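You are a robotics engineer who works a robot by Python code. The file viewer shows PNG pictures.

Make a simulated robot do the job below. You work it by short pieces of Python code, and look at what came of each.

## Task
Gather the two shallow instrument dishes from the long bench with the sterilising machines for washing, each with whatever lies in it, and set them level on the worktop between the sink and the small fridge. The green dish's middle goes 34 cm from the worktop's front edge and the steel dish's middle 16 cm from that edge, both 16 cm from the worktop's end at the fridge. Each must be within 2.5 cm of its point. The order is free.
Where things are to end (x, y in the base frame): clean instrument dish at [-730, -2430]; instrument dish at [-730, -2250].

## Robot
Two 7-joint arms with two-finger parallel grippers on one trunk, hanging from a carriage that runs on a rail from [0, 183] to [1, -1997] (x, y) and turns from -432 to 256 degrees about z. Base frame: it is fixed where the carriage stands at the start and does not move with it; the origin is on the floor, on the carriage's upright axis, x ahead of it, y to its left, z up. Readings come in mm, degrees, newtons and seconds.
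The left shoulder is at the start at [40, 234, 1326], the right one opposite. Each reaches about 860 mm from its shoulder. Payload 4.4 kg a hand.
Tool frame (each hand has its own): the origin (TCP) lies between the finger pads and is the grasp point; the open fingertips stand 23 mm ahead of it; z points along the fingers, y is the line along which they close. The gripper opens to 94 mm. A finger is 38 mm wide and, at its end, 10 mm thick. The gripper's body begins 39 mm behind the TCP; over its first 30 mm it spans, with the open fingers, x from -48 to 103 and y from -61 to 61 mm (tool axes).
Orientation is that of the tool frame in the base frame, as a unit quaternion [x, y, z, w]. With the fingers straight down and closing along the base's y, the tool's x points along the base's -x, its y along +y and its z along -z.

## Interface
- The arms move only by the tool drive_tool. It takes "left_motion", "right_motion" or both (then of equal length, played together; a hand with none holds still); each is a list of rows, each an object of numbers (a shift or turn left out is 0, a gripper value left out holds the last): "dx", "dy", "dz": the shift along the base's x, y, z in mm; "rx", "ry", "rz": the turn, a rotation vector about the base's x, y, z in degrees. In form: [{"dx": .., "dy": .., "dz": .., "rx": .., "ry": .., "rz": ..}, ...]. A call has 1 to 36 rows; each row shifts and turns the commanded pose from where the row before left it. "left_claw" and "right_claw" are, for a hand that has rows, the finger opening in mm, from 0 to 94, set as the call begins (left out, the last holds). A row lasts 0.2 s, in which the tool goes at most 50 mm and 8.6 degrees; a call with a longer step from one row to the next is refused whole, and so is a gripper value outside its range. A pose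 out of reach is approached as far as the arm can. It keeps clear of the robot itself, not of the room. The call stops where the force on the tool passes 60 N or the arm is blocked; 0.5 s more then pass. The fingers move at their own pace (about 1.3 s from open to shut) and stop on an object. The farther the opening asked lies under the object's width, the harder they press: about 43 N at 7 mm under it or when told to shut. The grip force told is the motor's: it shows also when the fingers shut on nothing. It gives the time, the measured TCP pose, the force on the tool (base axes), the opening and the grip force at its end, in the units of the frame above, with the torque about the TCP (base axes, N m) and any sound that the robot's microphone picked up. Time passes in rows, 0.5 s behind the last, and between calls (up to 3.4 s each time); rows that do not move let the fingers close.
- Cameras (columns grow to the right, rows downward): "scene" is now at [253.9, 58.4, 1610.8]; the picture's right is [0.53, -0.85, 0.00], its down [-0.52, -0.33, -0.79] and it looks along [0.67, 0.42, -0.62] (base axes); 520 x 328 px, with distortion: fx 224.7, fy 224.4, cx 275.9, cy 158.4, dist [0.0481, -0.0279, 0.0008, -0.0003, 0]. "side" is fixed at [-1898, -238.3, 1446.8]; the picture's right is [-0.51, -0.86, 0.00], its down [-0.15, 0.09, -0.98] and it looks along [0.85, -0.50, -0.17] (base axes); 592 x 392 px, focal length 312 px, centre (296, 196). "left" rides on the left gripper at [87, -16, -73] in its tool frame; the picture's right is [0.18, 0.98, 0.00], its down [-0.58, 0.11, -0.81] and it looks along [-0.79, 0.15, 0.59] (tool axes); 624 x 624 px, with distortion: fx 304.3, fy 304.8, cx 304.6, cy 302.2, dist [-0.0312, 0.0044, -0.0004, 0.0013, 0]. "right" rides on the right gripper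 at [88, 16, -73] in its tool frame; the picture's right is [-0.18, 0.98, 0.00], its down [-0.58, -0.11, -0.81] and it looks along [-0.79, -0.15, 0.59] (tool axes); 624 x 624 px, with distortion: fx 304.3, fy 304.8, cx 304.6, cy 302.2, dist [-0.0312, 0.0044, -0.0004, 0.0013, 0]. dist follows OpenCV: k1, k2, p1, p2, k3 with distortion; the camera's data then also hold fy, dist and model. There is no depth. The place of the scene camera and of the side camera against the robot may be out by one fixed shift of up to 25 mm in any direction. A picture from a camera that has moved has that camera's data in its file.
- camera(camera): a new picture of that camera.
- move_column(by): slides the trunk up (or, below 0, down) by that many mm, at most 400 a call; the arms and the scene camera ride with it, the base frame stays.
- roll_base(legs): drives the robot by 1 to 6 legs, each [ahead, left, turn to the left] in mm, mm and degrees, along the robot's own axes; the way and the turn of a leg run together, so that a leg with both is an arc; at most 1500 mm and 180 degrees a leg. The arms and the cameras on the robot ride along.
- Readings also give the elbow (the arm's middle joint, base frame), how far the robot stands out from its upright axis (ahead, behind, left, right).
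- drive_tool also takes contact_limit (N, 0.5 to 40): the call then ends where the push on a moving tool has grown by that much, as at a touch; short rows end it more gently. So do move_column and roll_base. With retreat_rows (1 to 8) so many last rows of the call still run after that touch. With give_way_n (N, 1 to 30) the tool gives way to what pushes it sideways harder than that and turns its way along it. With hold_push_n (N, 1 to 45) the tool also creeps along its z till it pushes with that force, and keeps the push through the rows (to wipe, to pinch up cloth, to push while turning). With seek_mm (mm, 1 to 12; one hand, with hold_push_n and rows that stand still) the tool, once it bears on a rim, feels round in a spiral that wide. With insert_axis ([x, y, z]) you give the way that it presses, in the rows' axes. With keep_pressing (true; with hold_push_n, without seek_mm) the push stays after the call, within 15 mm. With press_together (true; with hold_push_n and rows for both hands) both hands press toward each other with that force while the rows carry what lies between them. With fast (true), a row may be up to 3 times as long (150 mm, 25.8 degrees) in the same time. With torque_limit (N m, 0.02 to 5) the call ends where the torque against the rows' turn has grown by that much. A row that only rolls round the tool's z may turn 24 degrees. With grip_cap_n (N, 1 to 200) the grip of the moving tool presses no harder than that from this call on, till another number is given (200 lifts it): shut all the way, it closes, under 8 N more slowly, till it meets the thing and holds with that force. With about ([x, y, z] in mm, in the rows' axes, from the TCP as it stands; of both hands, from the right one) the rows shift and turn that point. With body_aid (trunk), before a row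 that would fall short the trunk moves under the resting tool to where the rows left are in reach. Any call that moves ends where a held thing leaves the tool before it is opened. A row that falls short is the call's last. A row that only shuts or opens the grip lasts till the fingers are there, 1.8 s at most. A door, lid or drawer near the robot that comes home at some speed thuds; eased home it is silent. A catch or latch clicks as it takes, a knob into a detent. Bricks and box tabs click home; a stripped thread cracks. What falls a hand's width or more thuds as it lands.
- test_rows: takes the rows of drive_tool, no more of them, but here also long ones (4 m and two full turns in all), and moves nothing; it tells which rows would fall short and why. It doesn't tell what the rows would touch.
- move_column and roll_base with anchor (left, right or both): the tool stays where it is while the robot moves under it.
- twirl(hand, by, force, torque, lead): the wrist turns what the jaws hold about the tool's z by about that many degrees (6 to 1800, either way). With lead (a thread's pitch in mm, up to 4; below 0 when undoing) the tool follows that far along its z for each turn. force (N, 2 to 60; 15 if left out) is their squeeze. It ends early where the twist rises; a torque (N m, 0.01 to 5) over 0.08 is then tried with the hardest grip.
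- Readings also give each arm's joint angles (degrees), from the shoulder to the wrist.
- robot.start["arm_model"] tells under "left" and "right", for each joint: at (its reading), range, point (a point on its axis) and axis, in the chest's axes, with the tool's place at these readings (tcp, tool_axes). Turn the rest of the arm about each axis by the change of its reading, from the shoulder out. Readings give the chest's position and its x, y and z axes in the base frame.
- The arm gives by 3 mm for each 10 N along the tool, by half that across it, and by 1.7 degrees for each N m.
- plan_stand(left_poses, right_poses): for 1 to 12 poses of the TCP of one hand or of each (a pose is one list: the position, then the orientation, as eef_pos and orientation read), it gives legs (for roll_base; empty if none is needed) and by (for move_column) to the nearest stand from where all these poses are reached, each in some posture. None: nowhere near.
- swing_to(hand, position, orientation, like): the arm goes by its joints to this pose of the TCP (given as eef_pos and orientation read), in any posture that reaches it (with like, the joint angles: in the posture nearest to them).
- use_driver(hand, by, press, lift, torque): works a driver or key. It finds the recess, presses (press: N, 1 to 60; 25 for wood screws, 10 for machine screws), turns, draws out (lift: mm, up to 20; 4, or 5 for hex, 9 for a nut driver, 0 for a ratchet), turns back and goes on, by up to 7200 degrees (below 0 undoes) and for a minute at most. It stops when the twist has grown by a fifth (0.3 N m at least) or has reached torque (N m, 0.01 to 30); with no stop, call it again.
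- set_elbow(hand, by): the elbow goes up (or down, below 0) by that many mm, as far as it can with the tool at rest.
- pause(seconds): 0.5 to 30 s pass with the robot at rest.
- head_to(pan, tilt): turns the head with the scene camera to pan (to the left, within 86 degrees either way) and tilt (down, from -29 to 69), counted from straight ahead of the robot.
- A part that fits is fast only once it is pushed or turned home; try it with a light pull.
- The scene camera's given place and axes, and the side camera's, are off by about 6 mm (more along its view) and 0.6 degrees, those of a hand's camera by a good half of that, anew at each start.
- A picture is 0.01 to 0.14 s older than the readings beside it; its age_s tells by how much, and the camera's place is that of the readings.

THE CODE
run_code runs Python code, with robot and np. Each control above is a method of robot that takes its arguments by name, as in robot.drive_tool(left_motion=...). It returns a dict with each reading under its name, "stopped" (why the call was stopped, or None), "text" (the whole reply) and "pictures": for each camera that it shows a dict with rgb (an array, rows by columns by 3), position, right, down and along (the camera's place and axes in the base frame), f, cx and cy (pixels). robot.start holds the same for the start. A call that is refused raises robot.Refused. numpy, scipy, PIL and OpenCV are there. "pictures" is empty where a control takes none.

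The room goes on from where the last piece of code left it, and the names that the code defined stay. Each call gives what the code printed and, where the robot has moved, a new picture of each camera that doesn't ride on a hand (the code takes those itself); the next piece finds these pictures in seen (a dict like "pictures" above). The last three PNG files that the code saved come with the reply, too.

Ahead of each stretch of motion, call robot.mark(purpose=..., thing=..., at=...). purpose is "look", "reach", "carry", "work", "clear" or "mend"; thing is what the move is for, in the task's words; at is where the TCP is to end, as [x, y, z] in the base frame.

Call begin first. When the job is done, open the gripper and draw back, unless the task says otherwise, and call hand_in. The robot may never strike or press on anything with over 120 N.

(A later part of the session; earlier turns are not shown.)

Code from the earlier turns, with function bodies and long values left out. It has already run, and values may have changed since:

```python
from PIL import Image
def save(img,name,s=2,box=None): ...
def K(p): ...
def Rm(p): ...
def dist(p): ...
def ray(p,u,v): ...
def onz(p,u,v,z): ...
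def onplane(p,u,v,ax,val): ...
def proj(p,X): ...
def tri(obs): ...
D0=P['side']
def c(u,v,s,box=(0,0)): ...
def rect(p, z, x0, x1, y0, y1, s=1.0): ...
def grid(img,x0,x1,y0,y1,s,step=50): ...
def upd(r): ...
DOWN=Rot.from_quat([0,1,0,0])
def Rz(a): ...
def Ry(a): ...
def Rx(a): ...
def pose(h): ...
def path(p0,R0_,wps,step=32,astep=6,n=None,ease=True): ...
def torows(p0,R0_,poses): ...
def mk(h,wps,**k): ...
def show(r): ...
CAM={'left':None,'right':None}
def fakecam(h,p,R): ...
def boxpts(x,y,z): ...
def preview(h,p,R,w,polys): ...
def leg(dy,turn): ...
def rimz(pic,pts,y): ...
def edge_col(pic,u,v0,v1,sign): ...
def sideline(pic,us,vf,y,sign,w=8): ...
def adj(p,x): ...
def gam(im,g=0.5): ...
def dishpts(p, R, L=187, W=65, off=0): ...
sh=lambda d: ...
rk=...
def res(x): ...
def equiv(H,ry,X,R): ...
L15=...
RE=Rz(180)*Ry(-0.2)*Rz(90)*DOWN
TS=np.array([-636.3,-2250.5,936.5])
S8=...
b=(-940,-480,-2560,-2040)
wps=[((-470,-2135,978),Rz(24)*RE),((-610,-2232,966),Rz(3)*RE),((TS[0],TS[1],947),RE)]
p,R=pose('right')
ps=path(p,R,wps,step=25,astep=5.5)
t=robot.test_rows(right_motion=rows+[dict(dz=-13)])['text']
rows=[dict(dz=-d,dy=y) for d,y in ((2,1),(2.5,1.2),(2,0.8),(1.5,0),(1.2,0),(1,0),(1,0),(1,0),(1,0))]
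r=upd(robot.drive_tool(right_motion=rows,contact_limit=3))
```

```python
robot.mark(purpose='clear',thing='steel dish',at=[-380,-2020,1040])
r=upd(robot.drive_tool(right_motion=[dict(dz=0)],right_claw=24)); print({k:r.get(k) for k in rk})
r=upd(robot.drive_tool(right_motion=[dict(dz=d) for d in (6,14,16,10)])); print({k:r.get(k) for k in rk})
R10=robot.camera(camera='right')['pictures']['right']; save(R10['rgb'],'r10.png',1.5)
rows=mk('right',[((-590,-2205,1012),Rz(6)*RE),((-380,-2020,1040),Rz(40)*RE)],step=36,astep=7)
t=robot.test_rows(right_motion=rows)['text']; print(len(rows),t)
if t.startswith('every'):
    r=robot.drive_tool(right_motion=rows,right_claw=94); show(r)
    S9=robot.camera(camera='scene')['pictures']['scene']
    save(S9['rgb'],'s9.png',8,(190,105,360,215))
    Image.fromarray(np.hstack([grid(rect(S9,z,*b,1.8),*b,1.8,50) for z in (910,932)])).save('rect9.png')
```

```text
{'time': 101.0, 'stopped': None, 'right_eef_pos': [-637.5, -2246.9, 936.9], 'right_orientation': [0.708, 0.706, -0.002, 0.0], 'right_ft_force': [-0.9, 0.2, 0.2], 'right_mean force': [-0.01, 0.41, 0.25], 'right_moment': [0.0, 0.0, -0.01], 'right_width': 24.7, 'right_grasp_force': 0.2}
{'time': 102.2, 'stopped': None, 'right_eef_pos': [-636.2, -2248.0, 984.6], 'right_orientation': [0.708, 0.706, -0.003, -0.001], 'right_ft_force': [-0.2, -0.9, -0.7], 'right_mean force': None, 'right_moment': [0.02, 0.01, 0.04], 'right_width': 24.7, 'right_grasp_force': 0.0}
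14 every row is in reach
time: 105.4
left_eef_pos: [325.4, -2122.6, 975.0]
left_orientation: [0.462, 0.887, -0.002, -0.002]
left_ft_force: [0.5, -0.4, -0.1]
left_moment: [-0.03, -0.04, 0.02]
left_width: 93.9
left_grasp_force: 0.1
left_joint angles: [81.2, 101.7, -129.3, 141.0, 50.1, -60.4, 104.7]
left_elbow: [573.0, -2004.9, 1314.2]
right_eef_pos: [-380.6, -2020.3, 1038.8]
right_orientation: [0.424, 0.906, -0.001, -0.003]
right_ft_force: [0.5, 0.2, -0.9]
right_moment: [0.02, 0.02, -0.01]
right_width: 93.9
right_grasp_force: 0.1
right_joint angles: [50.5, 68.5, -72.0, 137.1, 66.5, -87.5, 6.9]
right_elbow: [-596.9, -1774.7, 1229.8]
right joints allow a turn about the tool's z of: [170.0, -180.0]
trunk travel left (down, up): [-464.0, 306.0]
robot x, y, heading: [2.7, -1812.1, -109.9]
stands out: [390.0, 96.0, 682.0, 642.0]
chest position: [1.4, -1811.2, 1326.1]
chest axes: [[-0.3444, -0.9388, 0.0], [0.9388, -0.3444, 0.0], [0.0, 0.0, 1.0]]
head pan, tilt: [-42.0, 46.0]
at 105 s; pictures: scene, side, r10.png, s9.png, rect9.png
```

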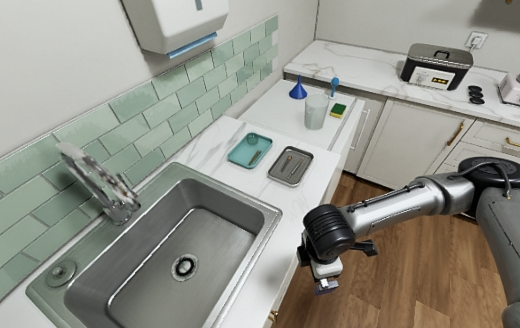

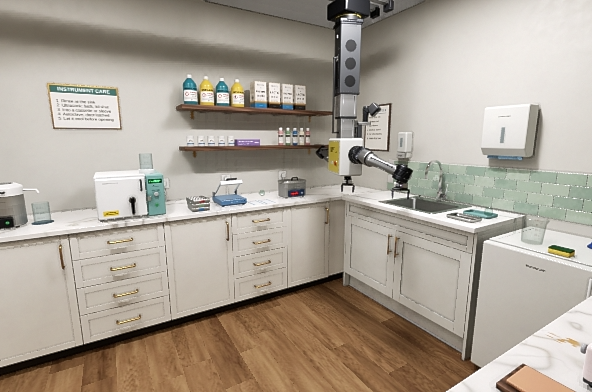

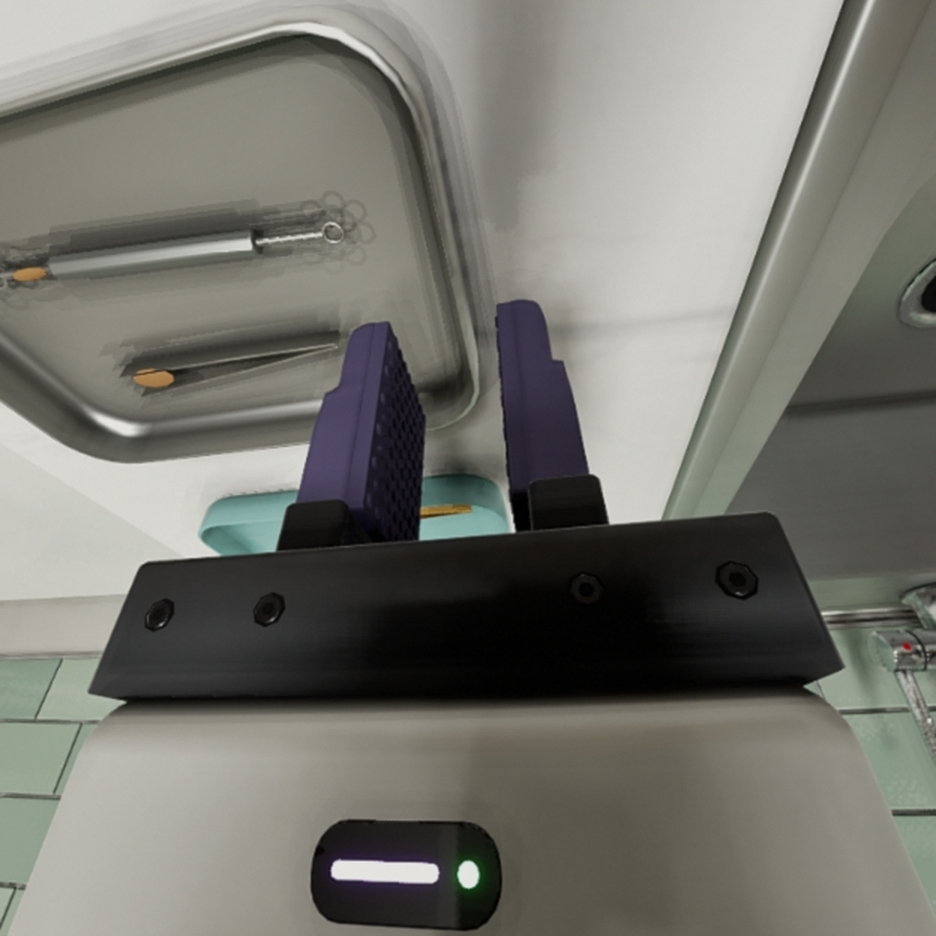

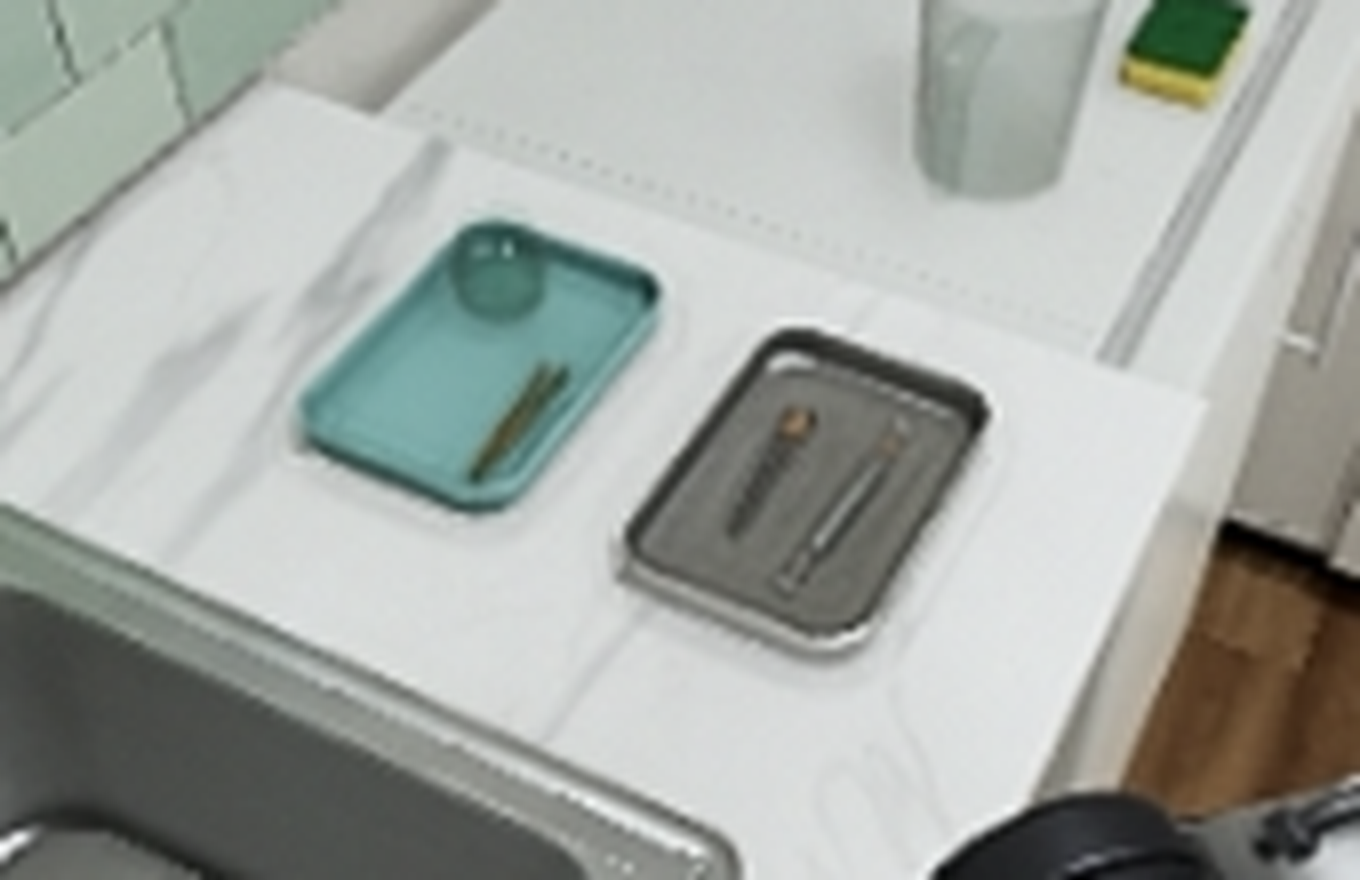

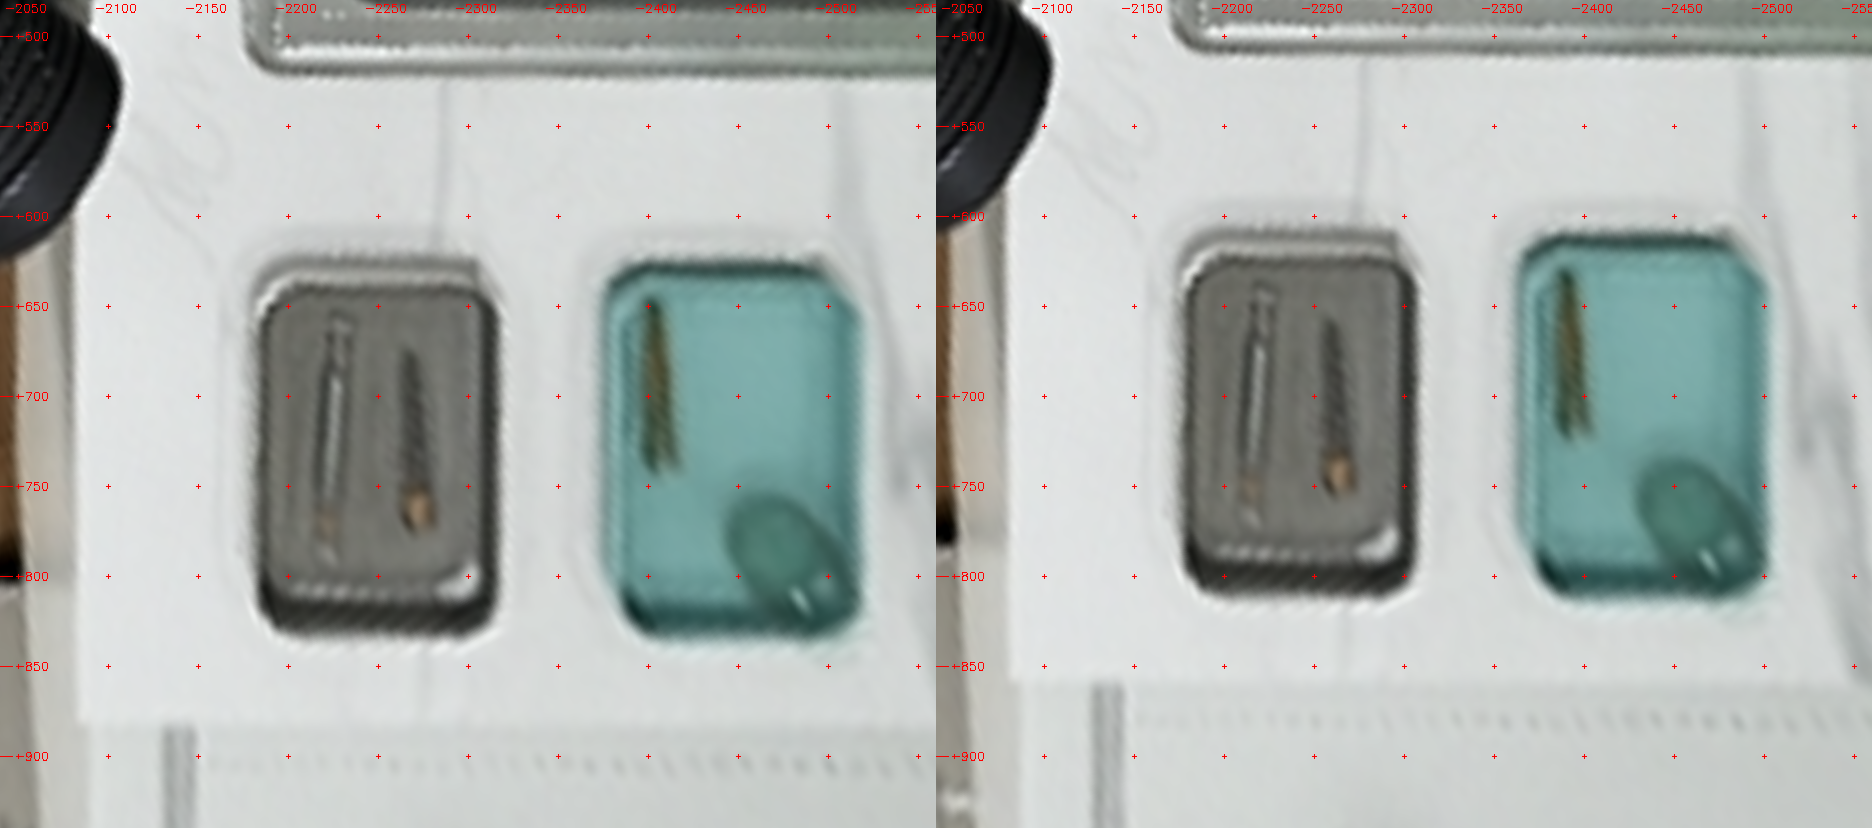

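```python
def corr(pic,h,off):
    d=dict(pic); o,M=CAM[h]; Rw=Rm(pic).T@M; d['position']=np.array(pic['position'])-Rw@np.array(off); return d
R10c=corr(R10,'right',(5.5,0.5,-4.5)); L15c=corr(L15,'left',(-3.2,-1.1,-3))
b2=(-900,-580,-2540,-2140)
Image.fromarray(np.hstack([grid(rect(q,931,*b2,2.4),*b2,2.4,20) for q in (R10c,L15c)])).save('rect10.png')
R11=robot.camera(camera='right')['pictures']['right']; save(R11['rgb'],'r11.png',2)
D1=robot.camera(camera='side')['pictures']['side']
save(np.vstack([np.asarray(D0['rgb'])[130:270],np.asarray(D1['rgb'])[130:270]]),'cmp.png',3)
```

```text
at 105 s; pictures: rect10.png, r11.png, cmp.png
```

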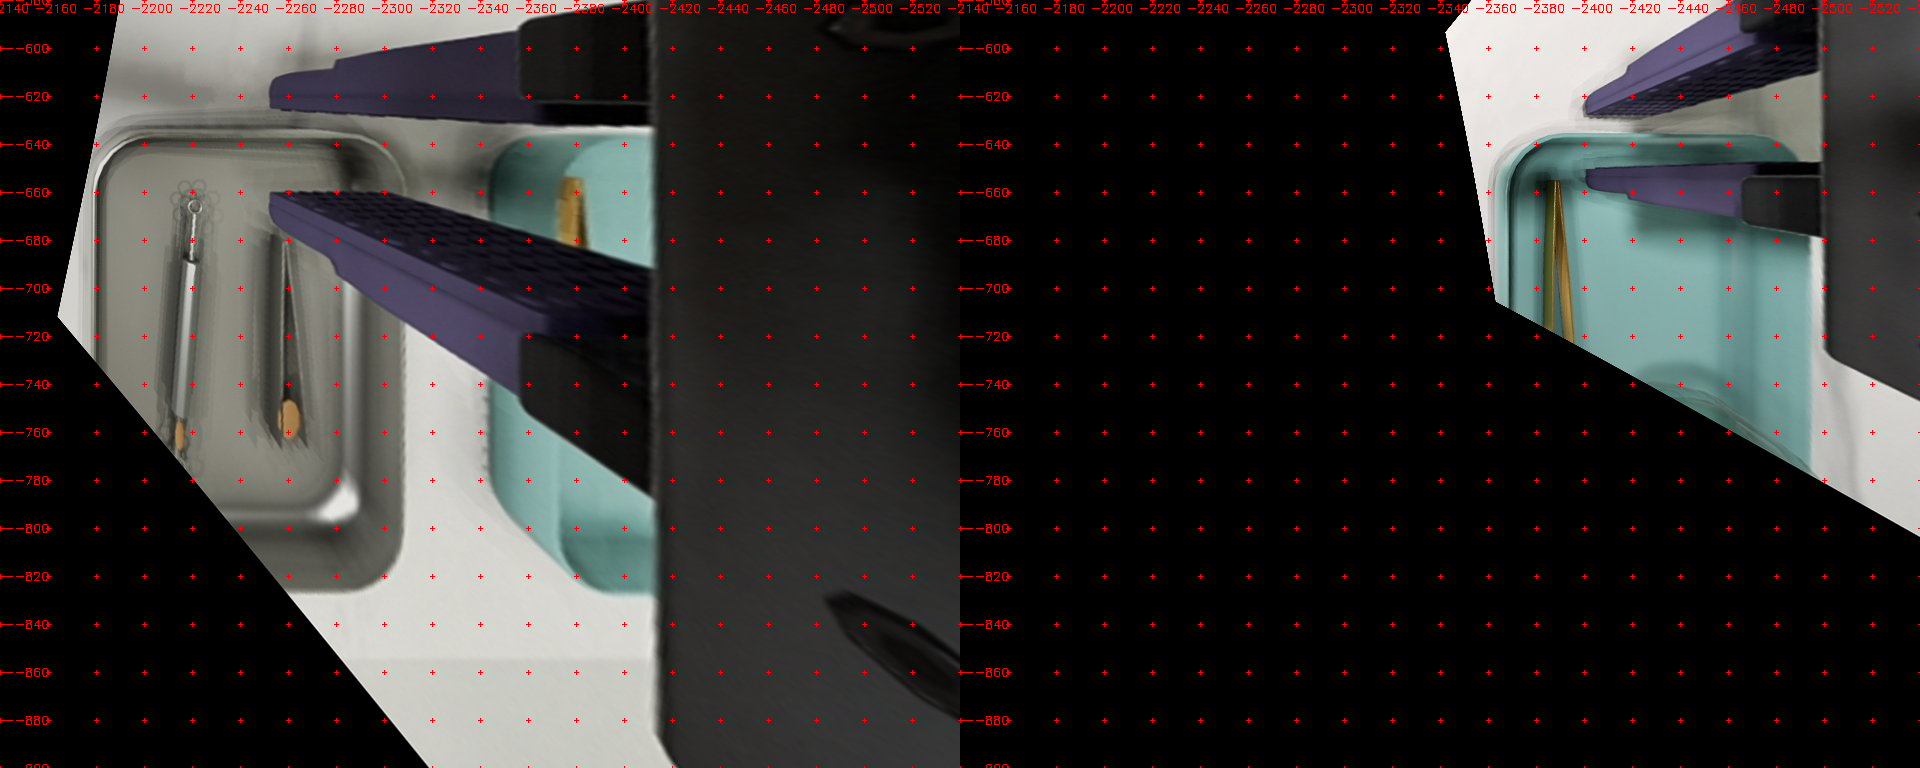

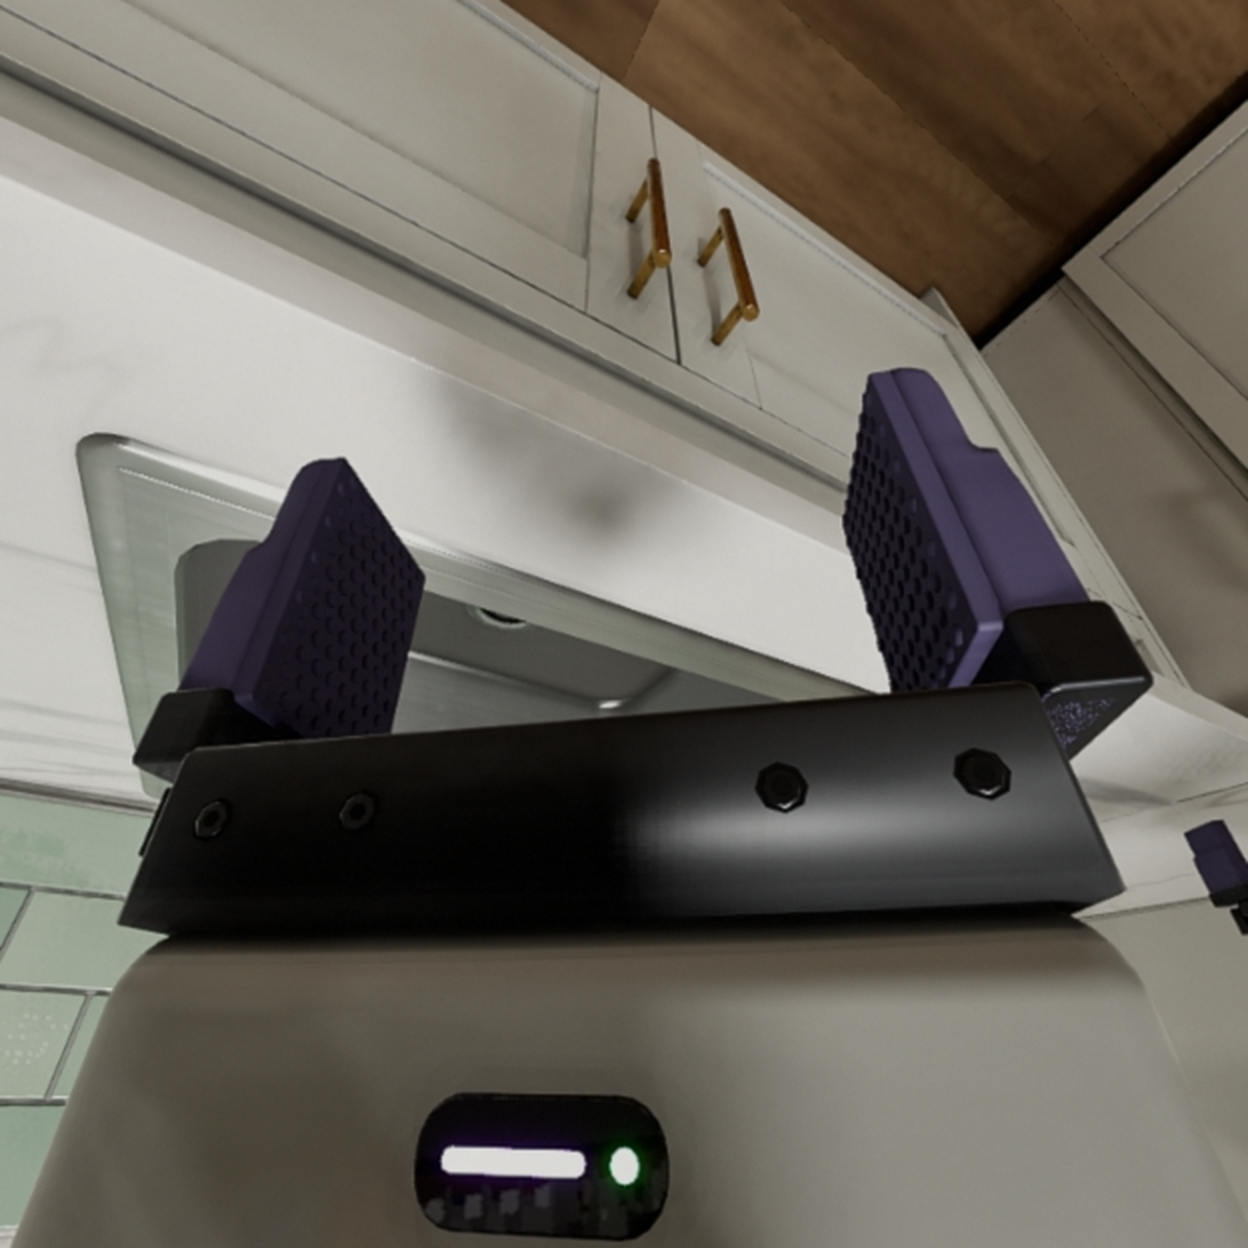

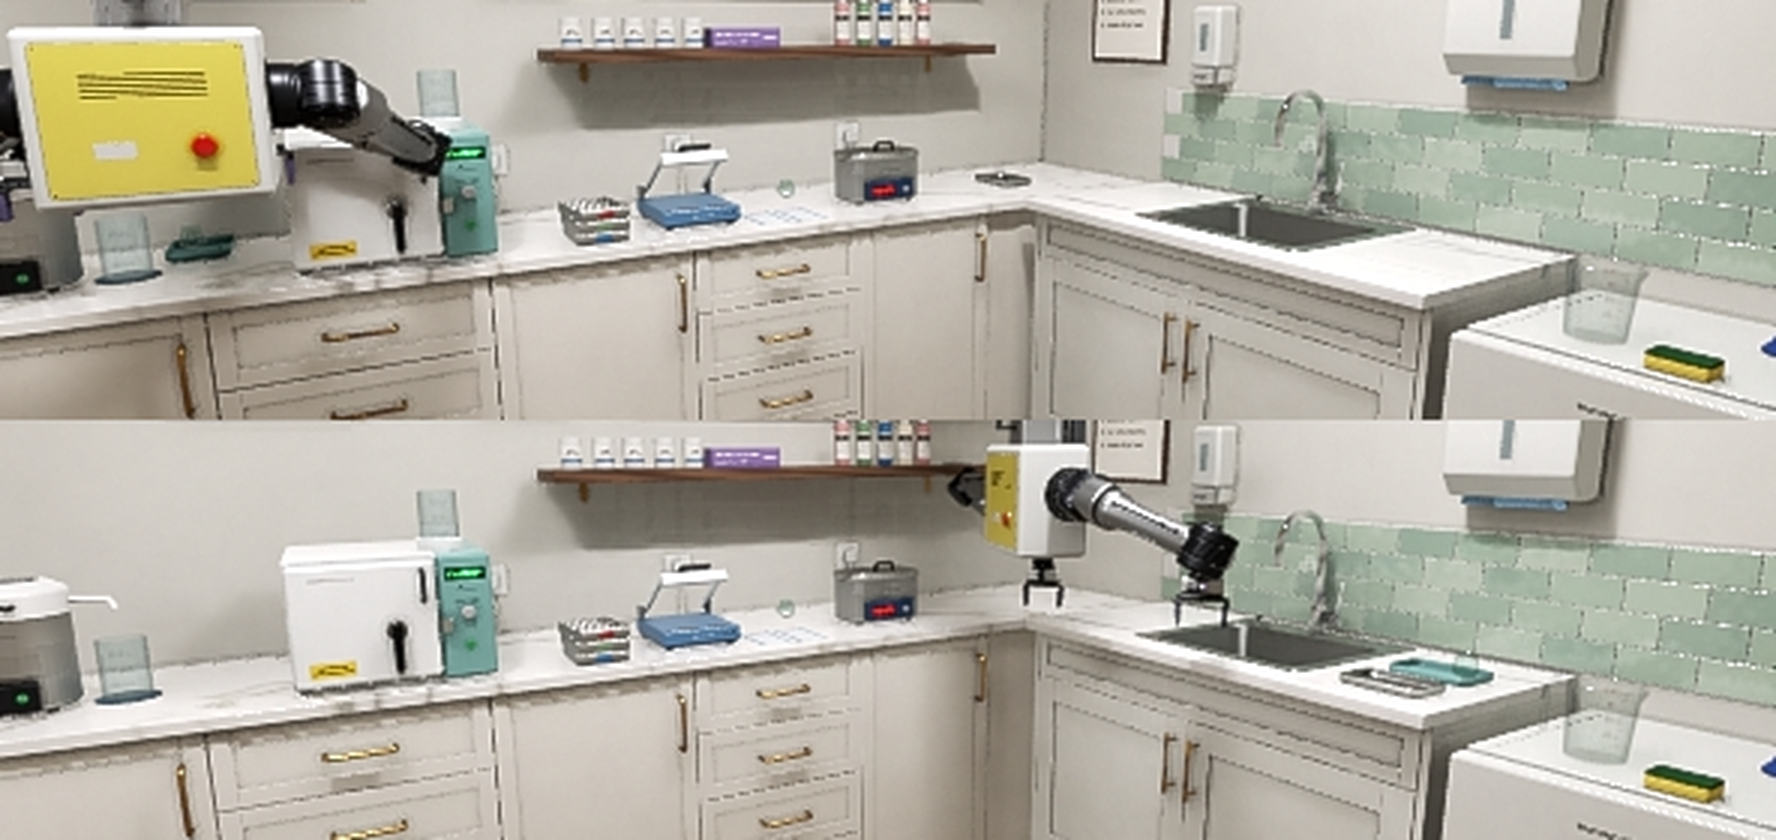

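Request:
hand_in()

```text
Handed in.
```

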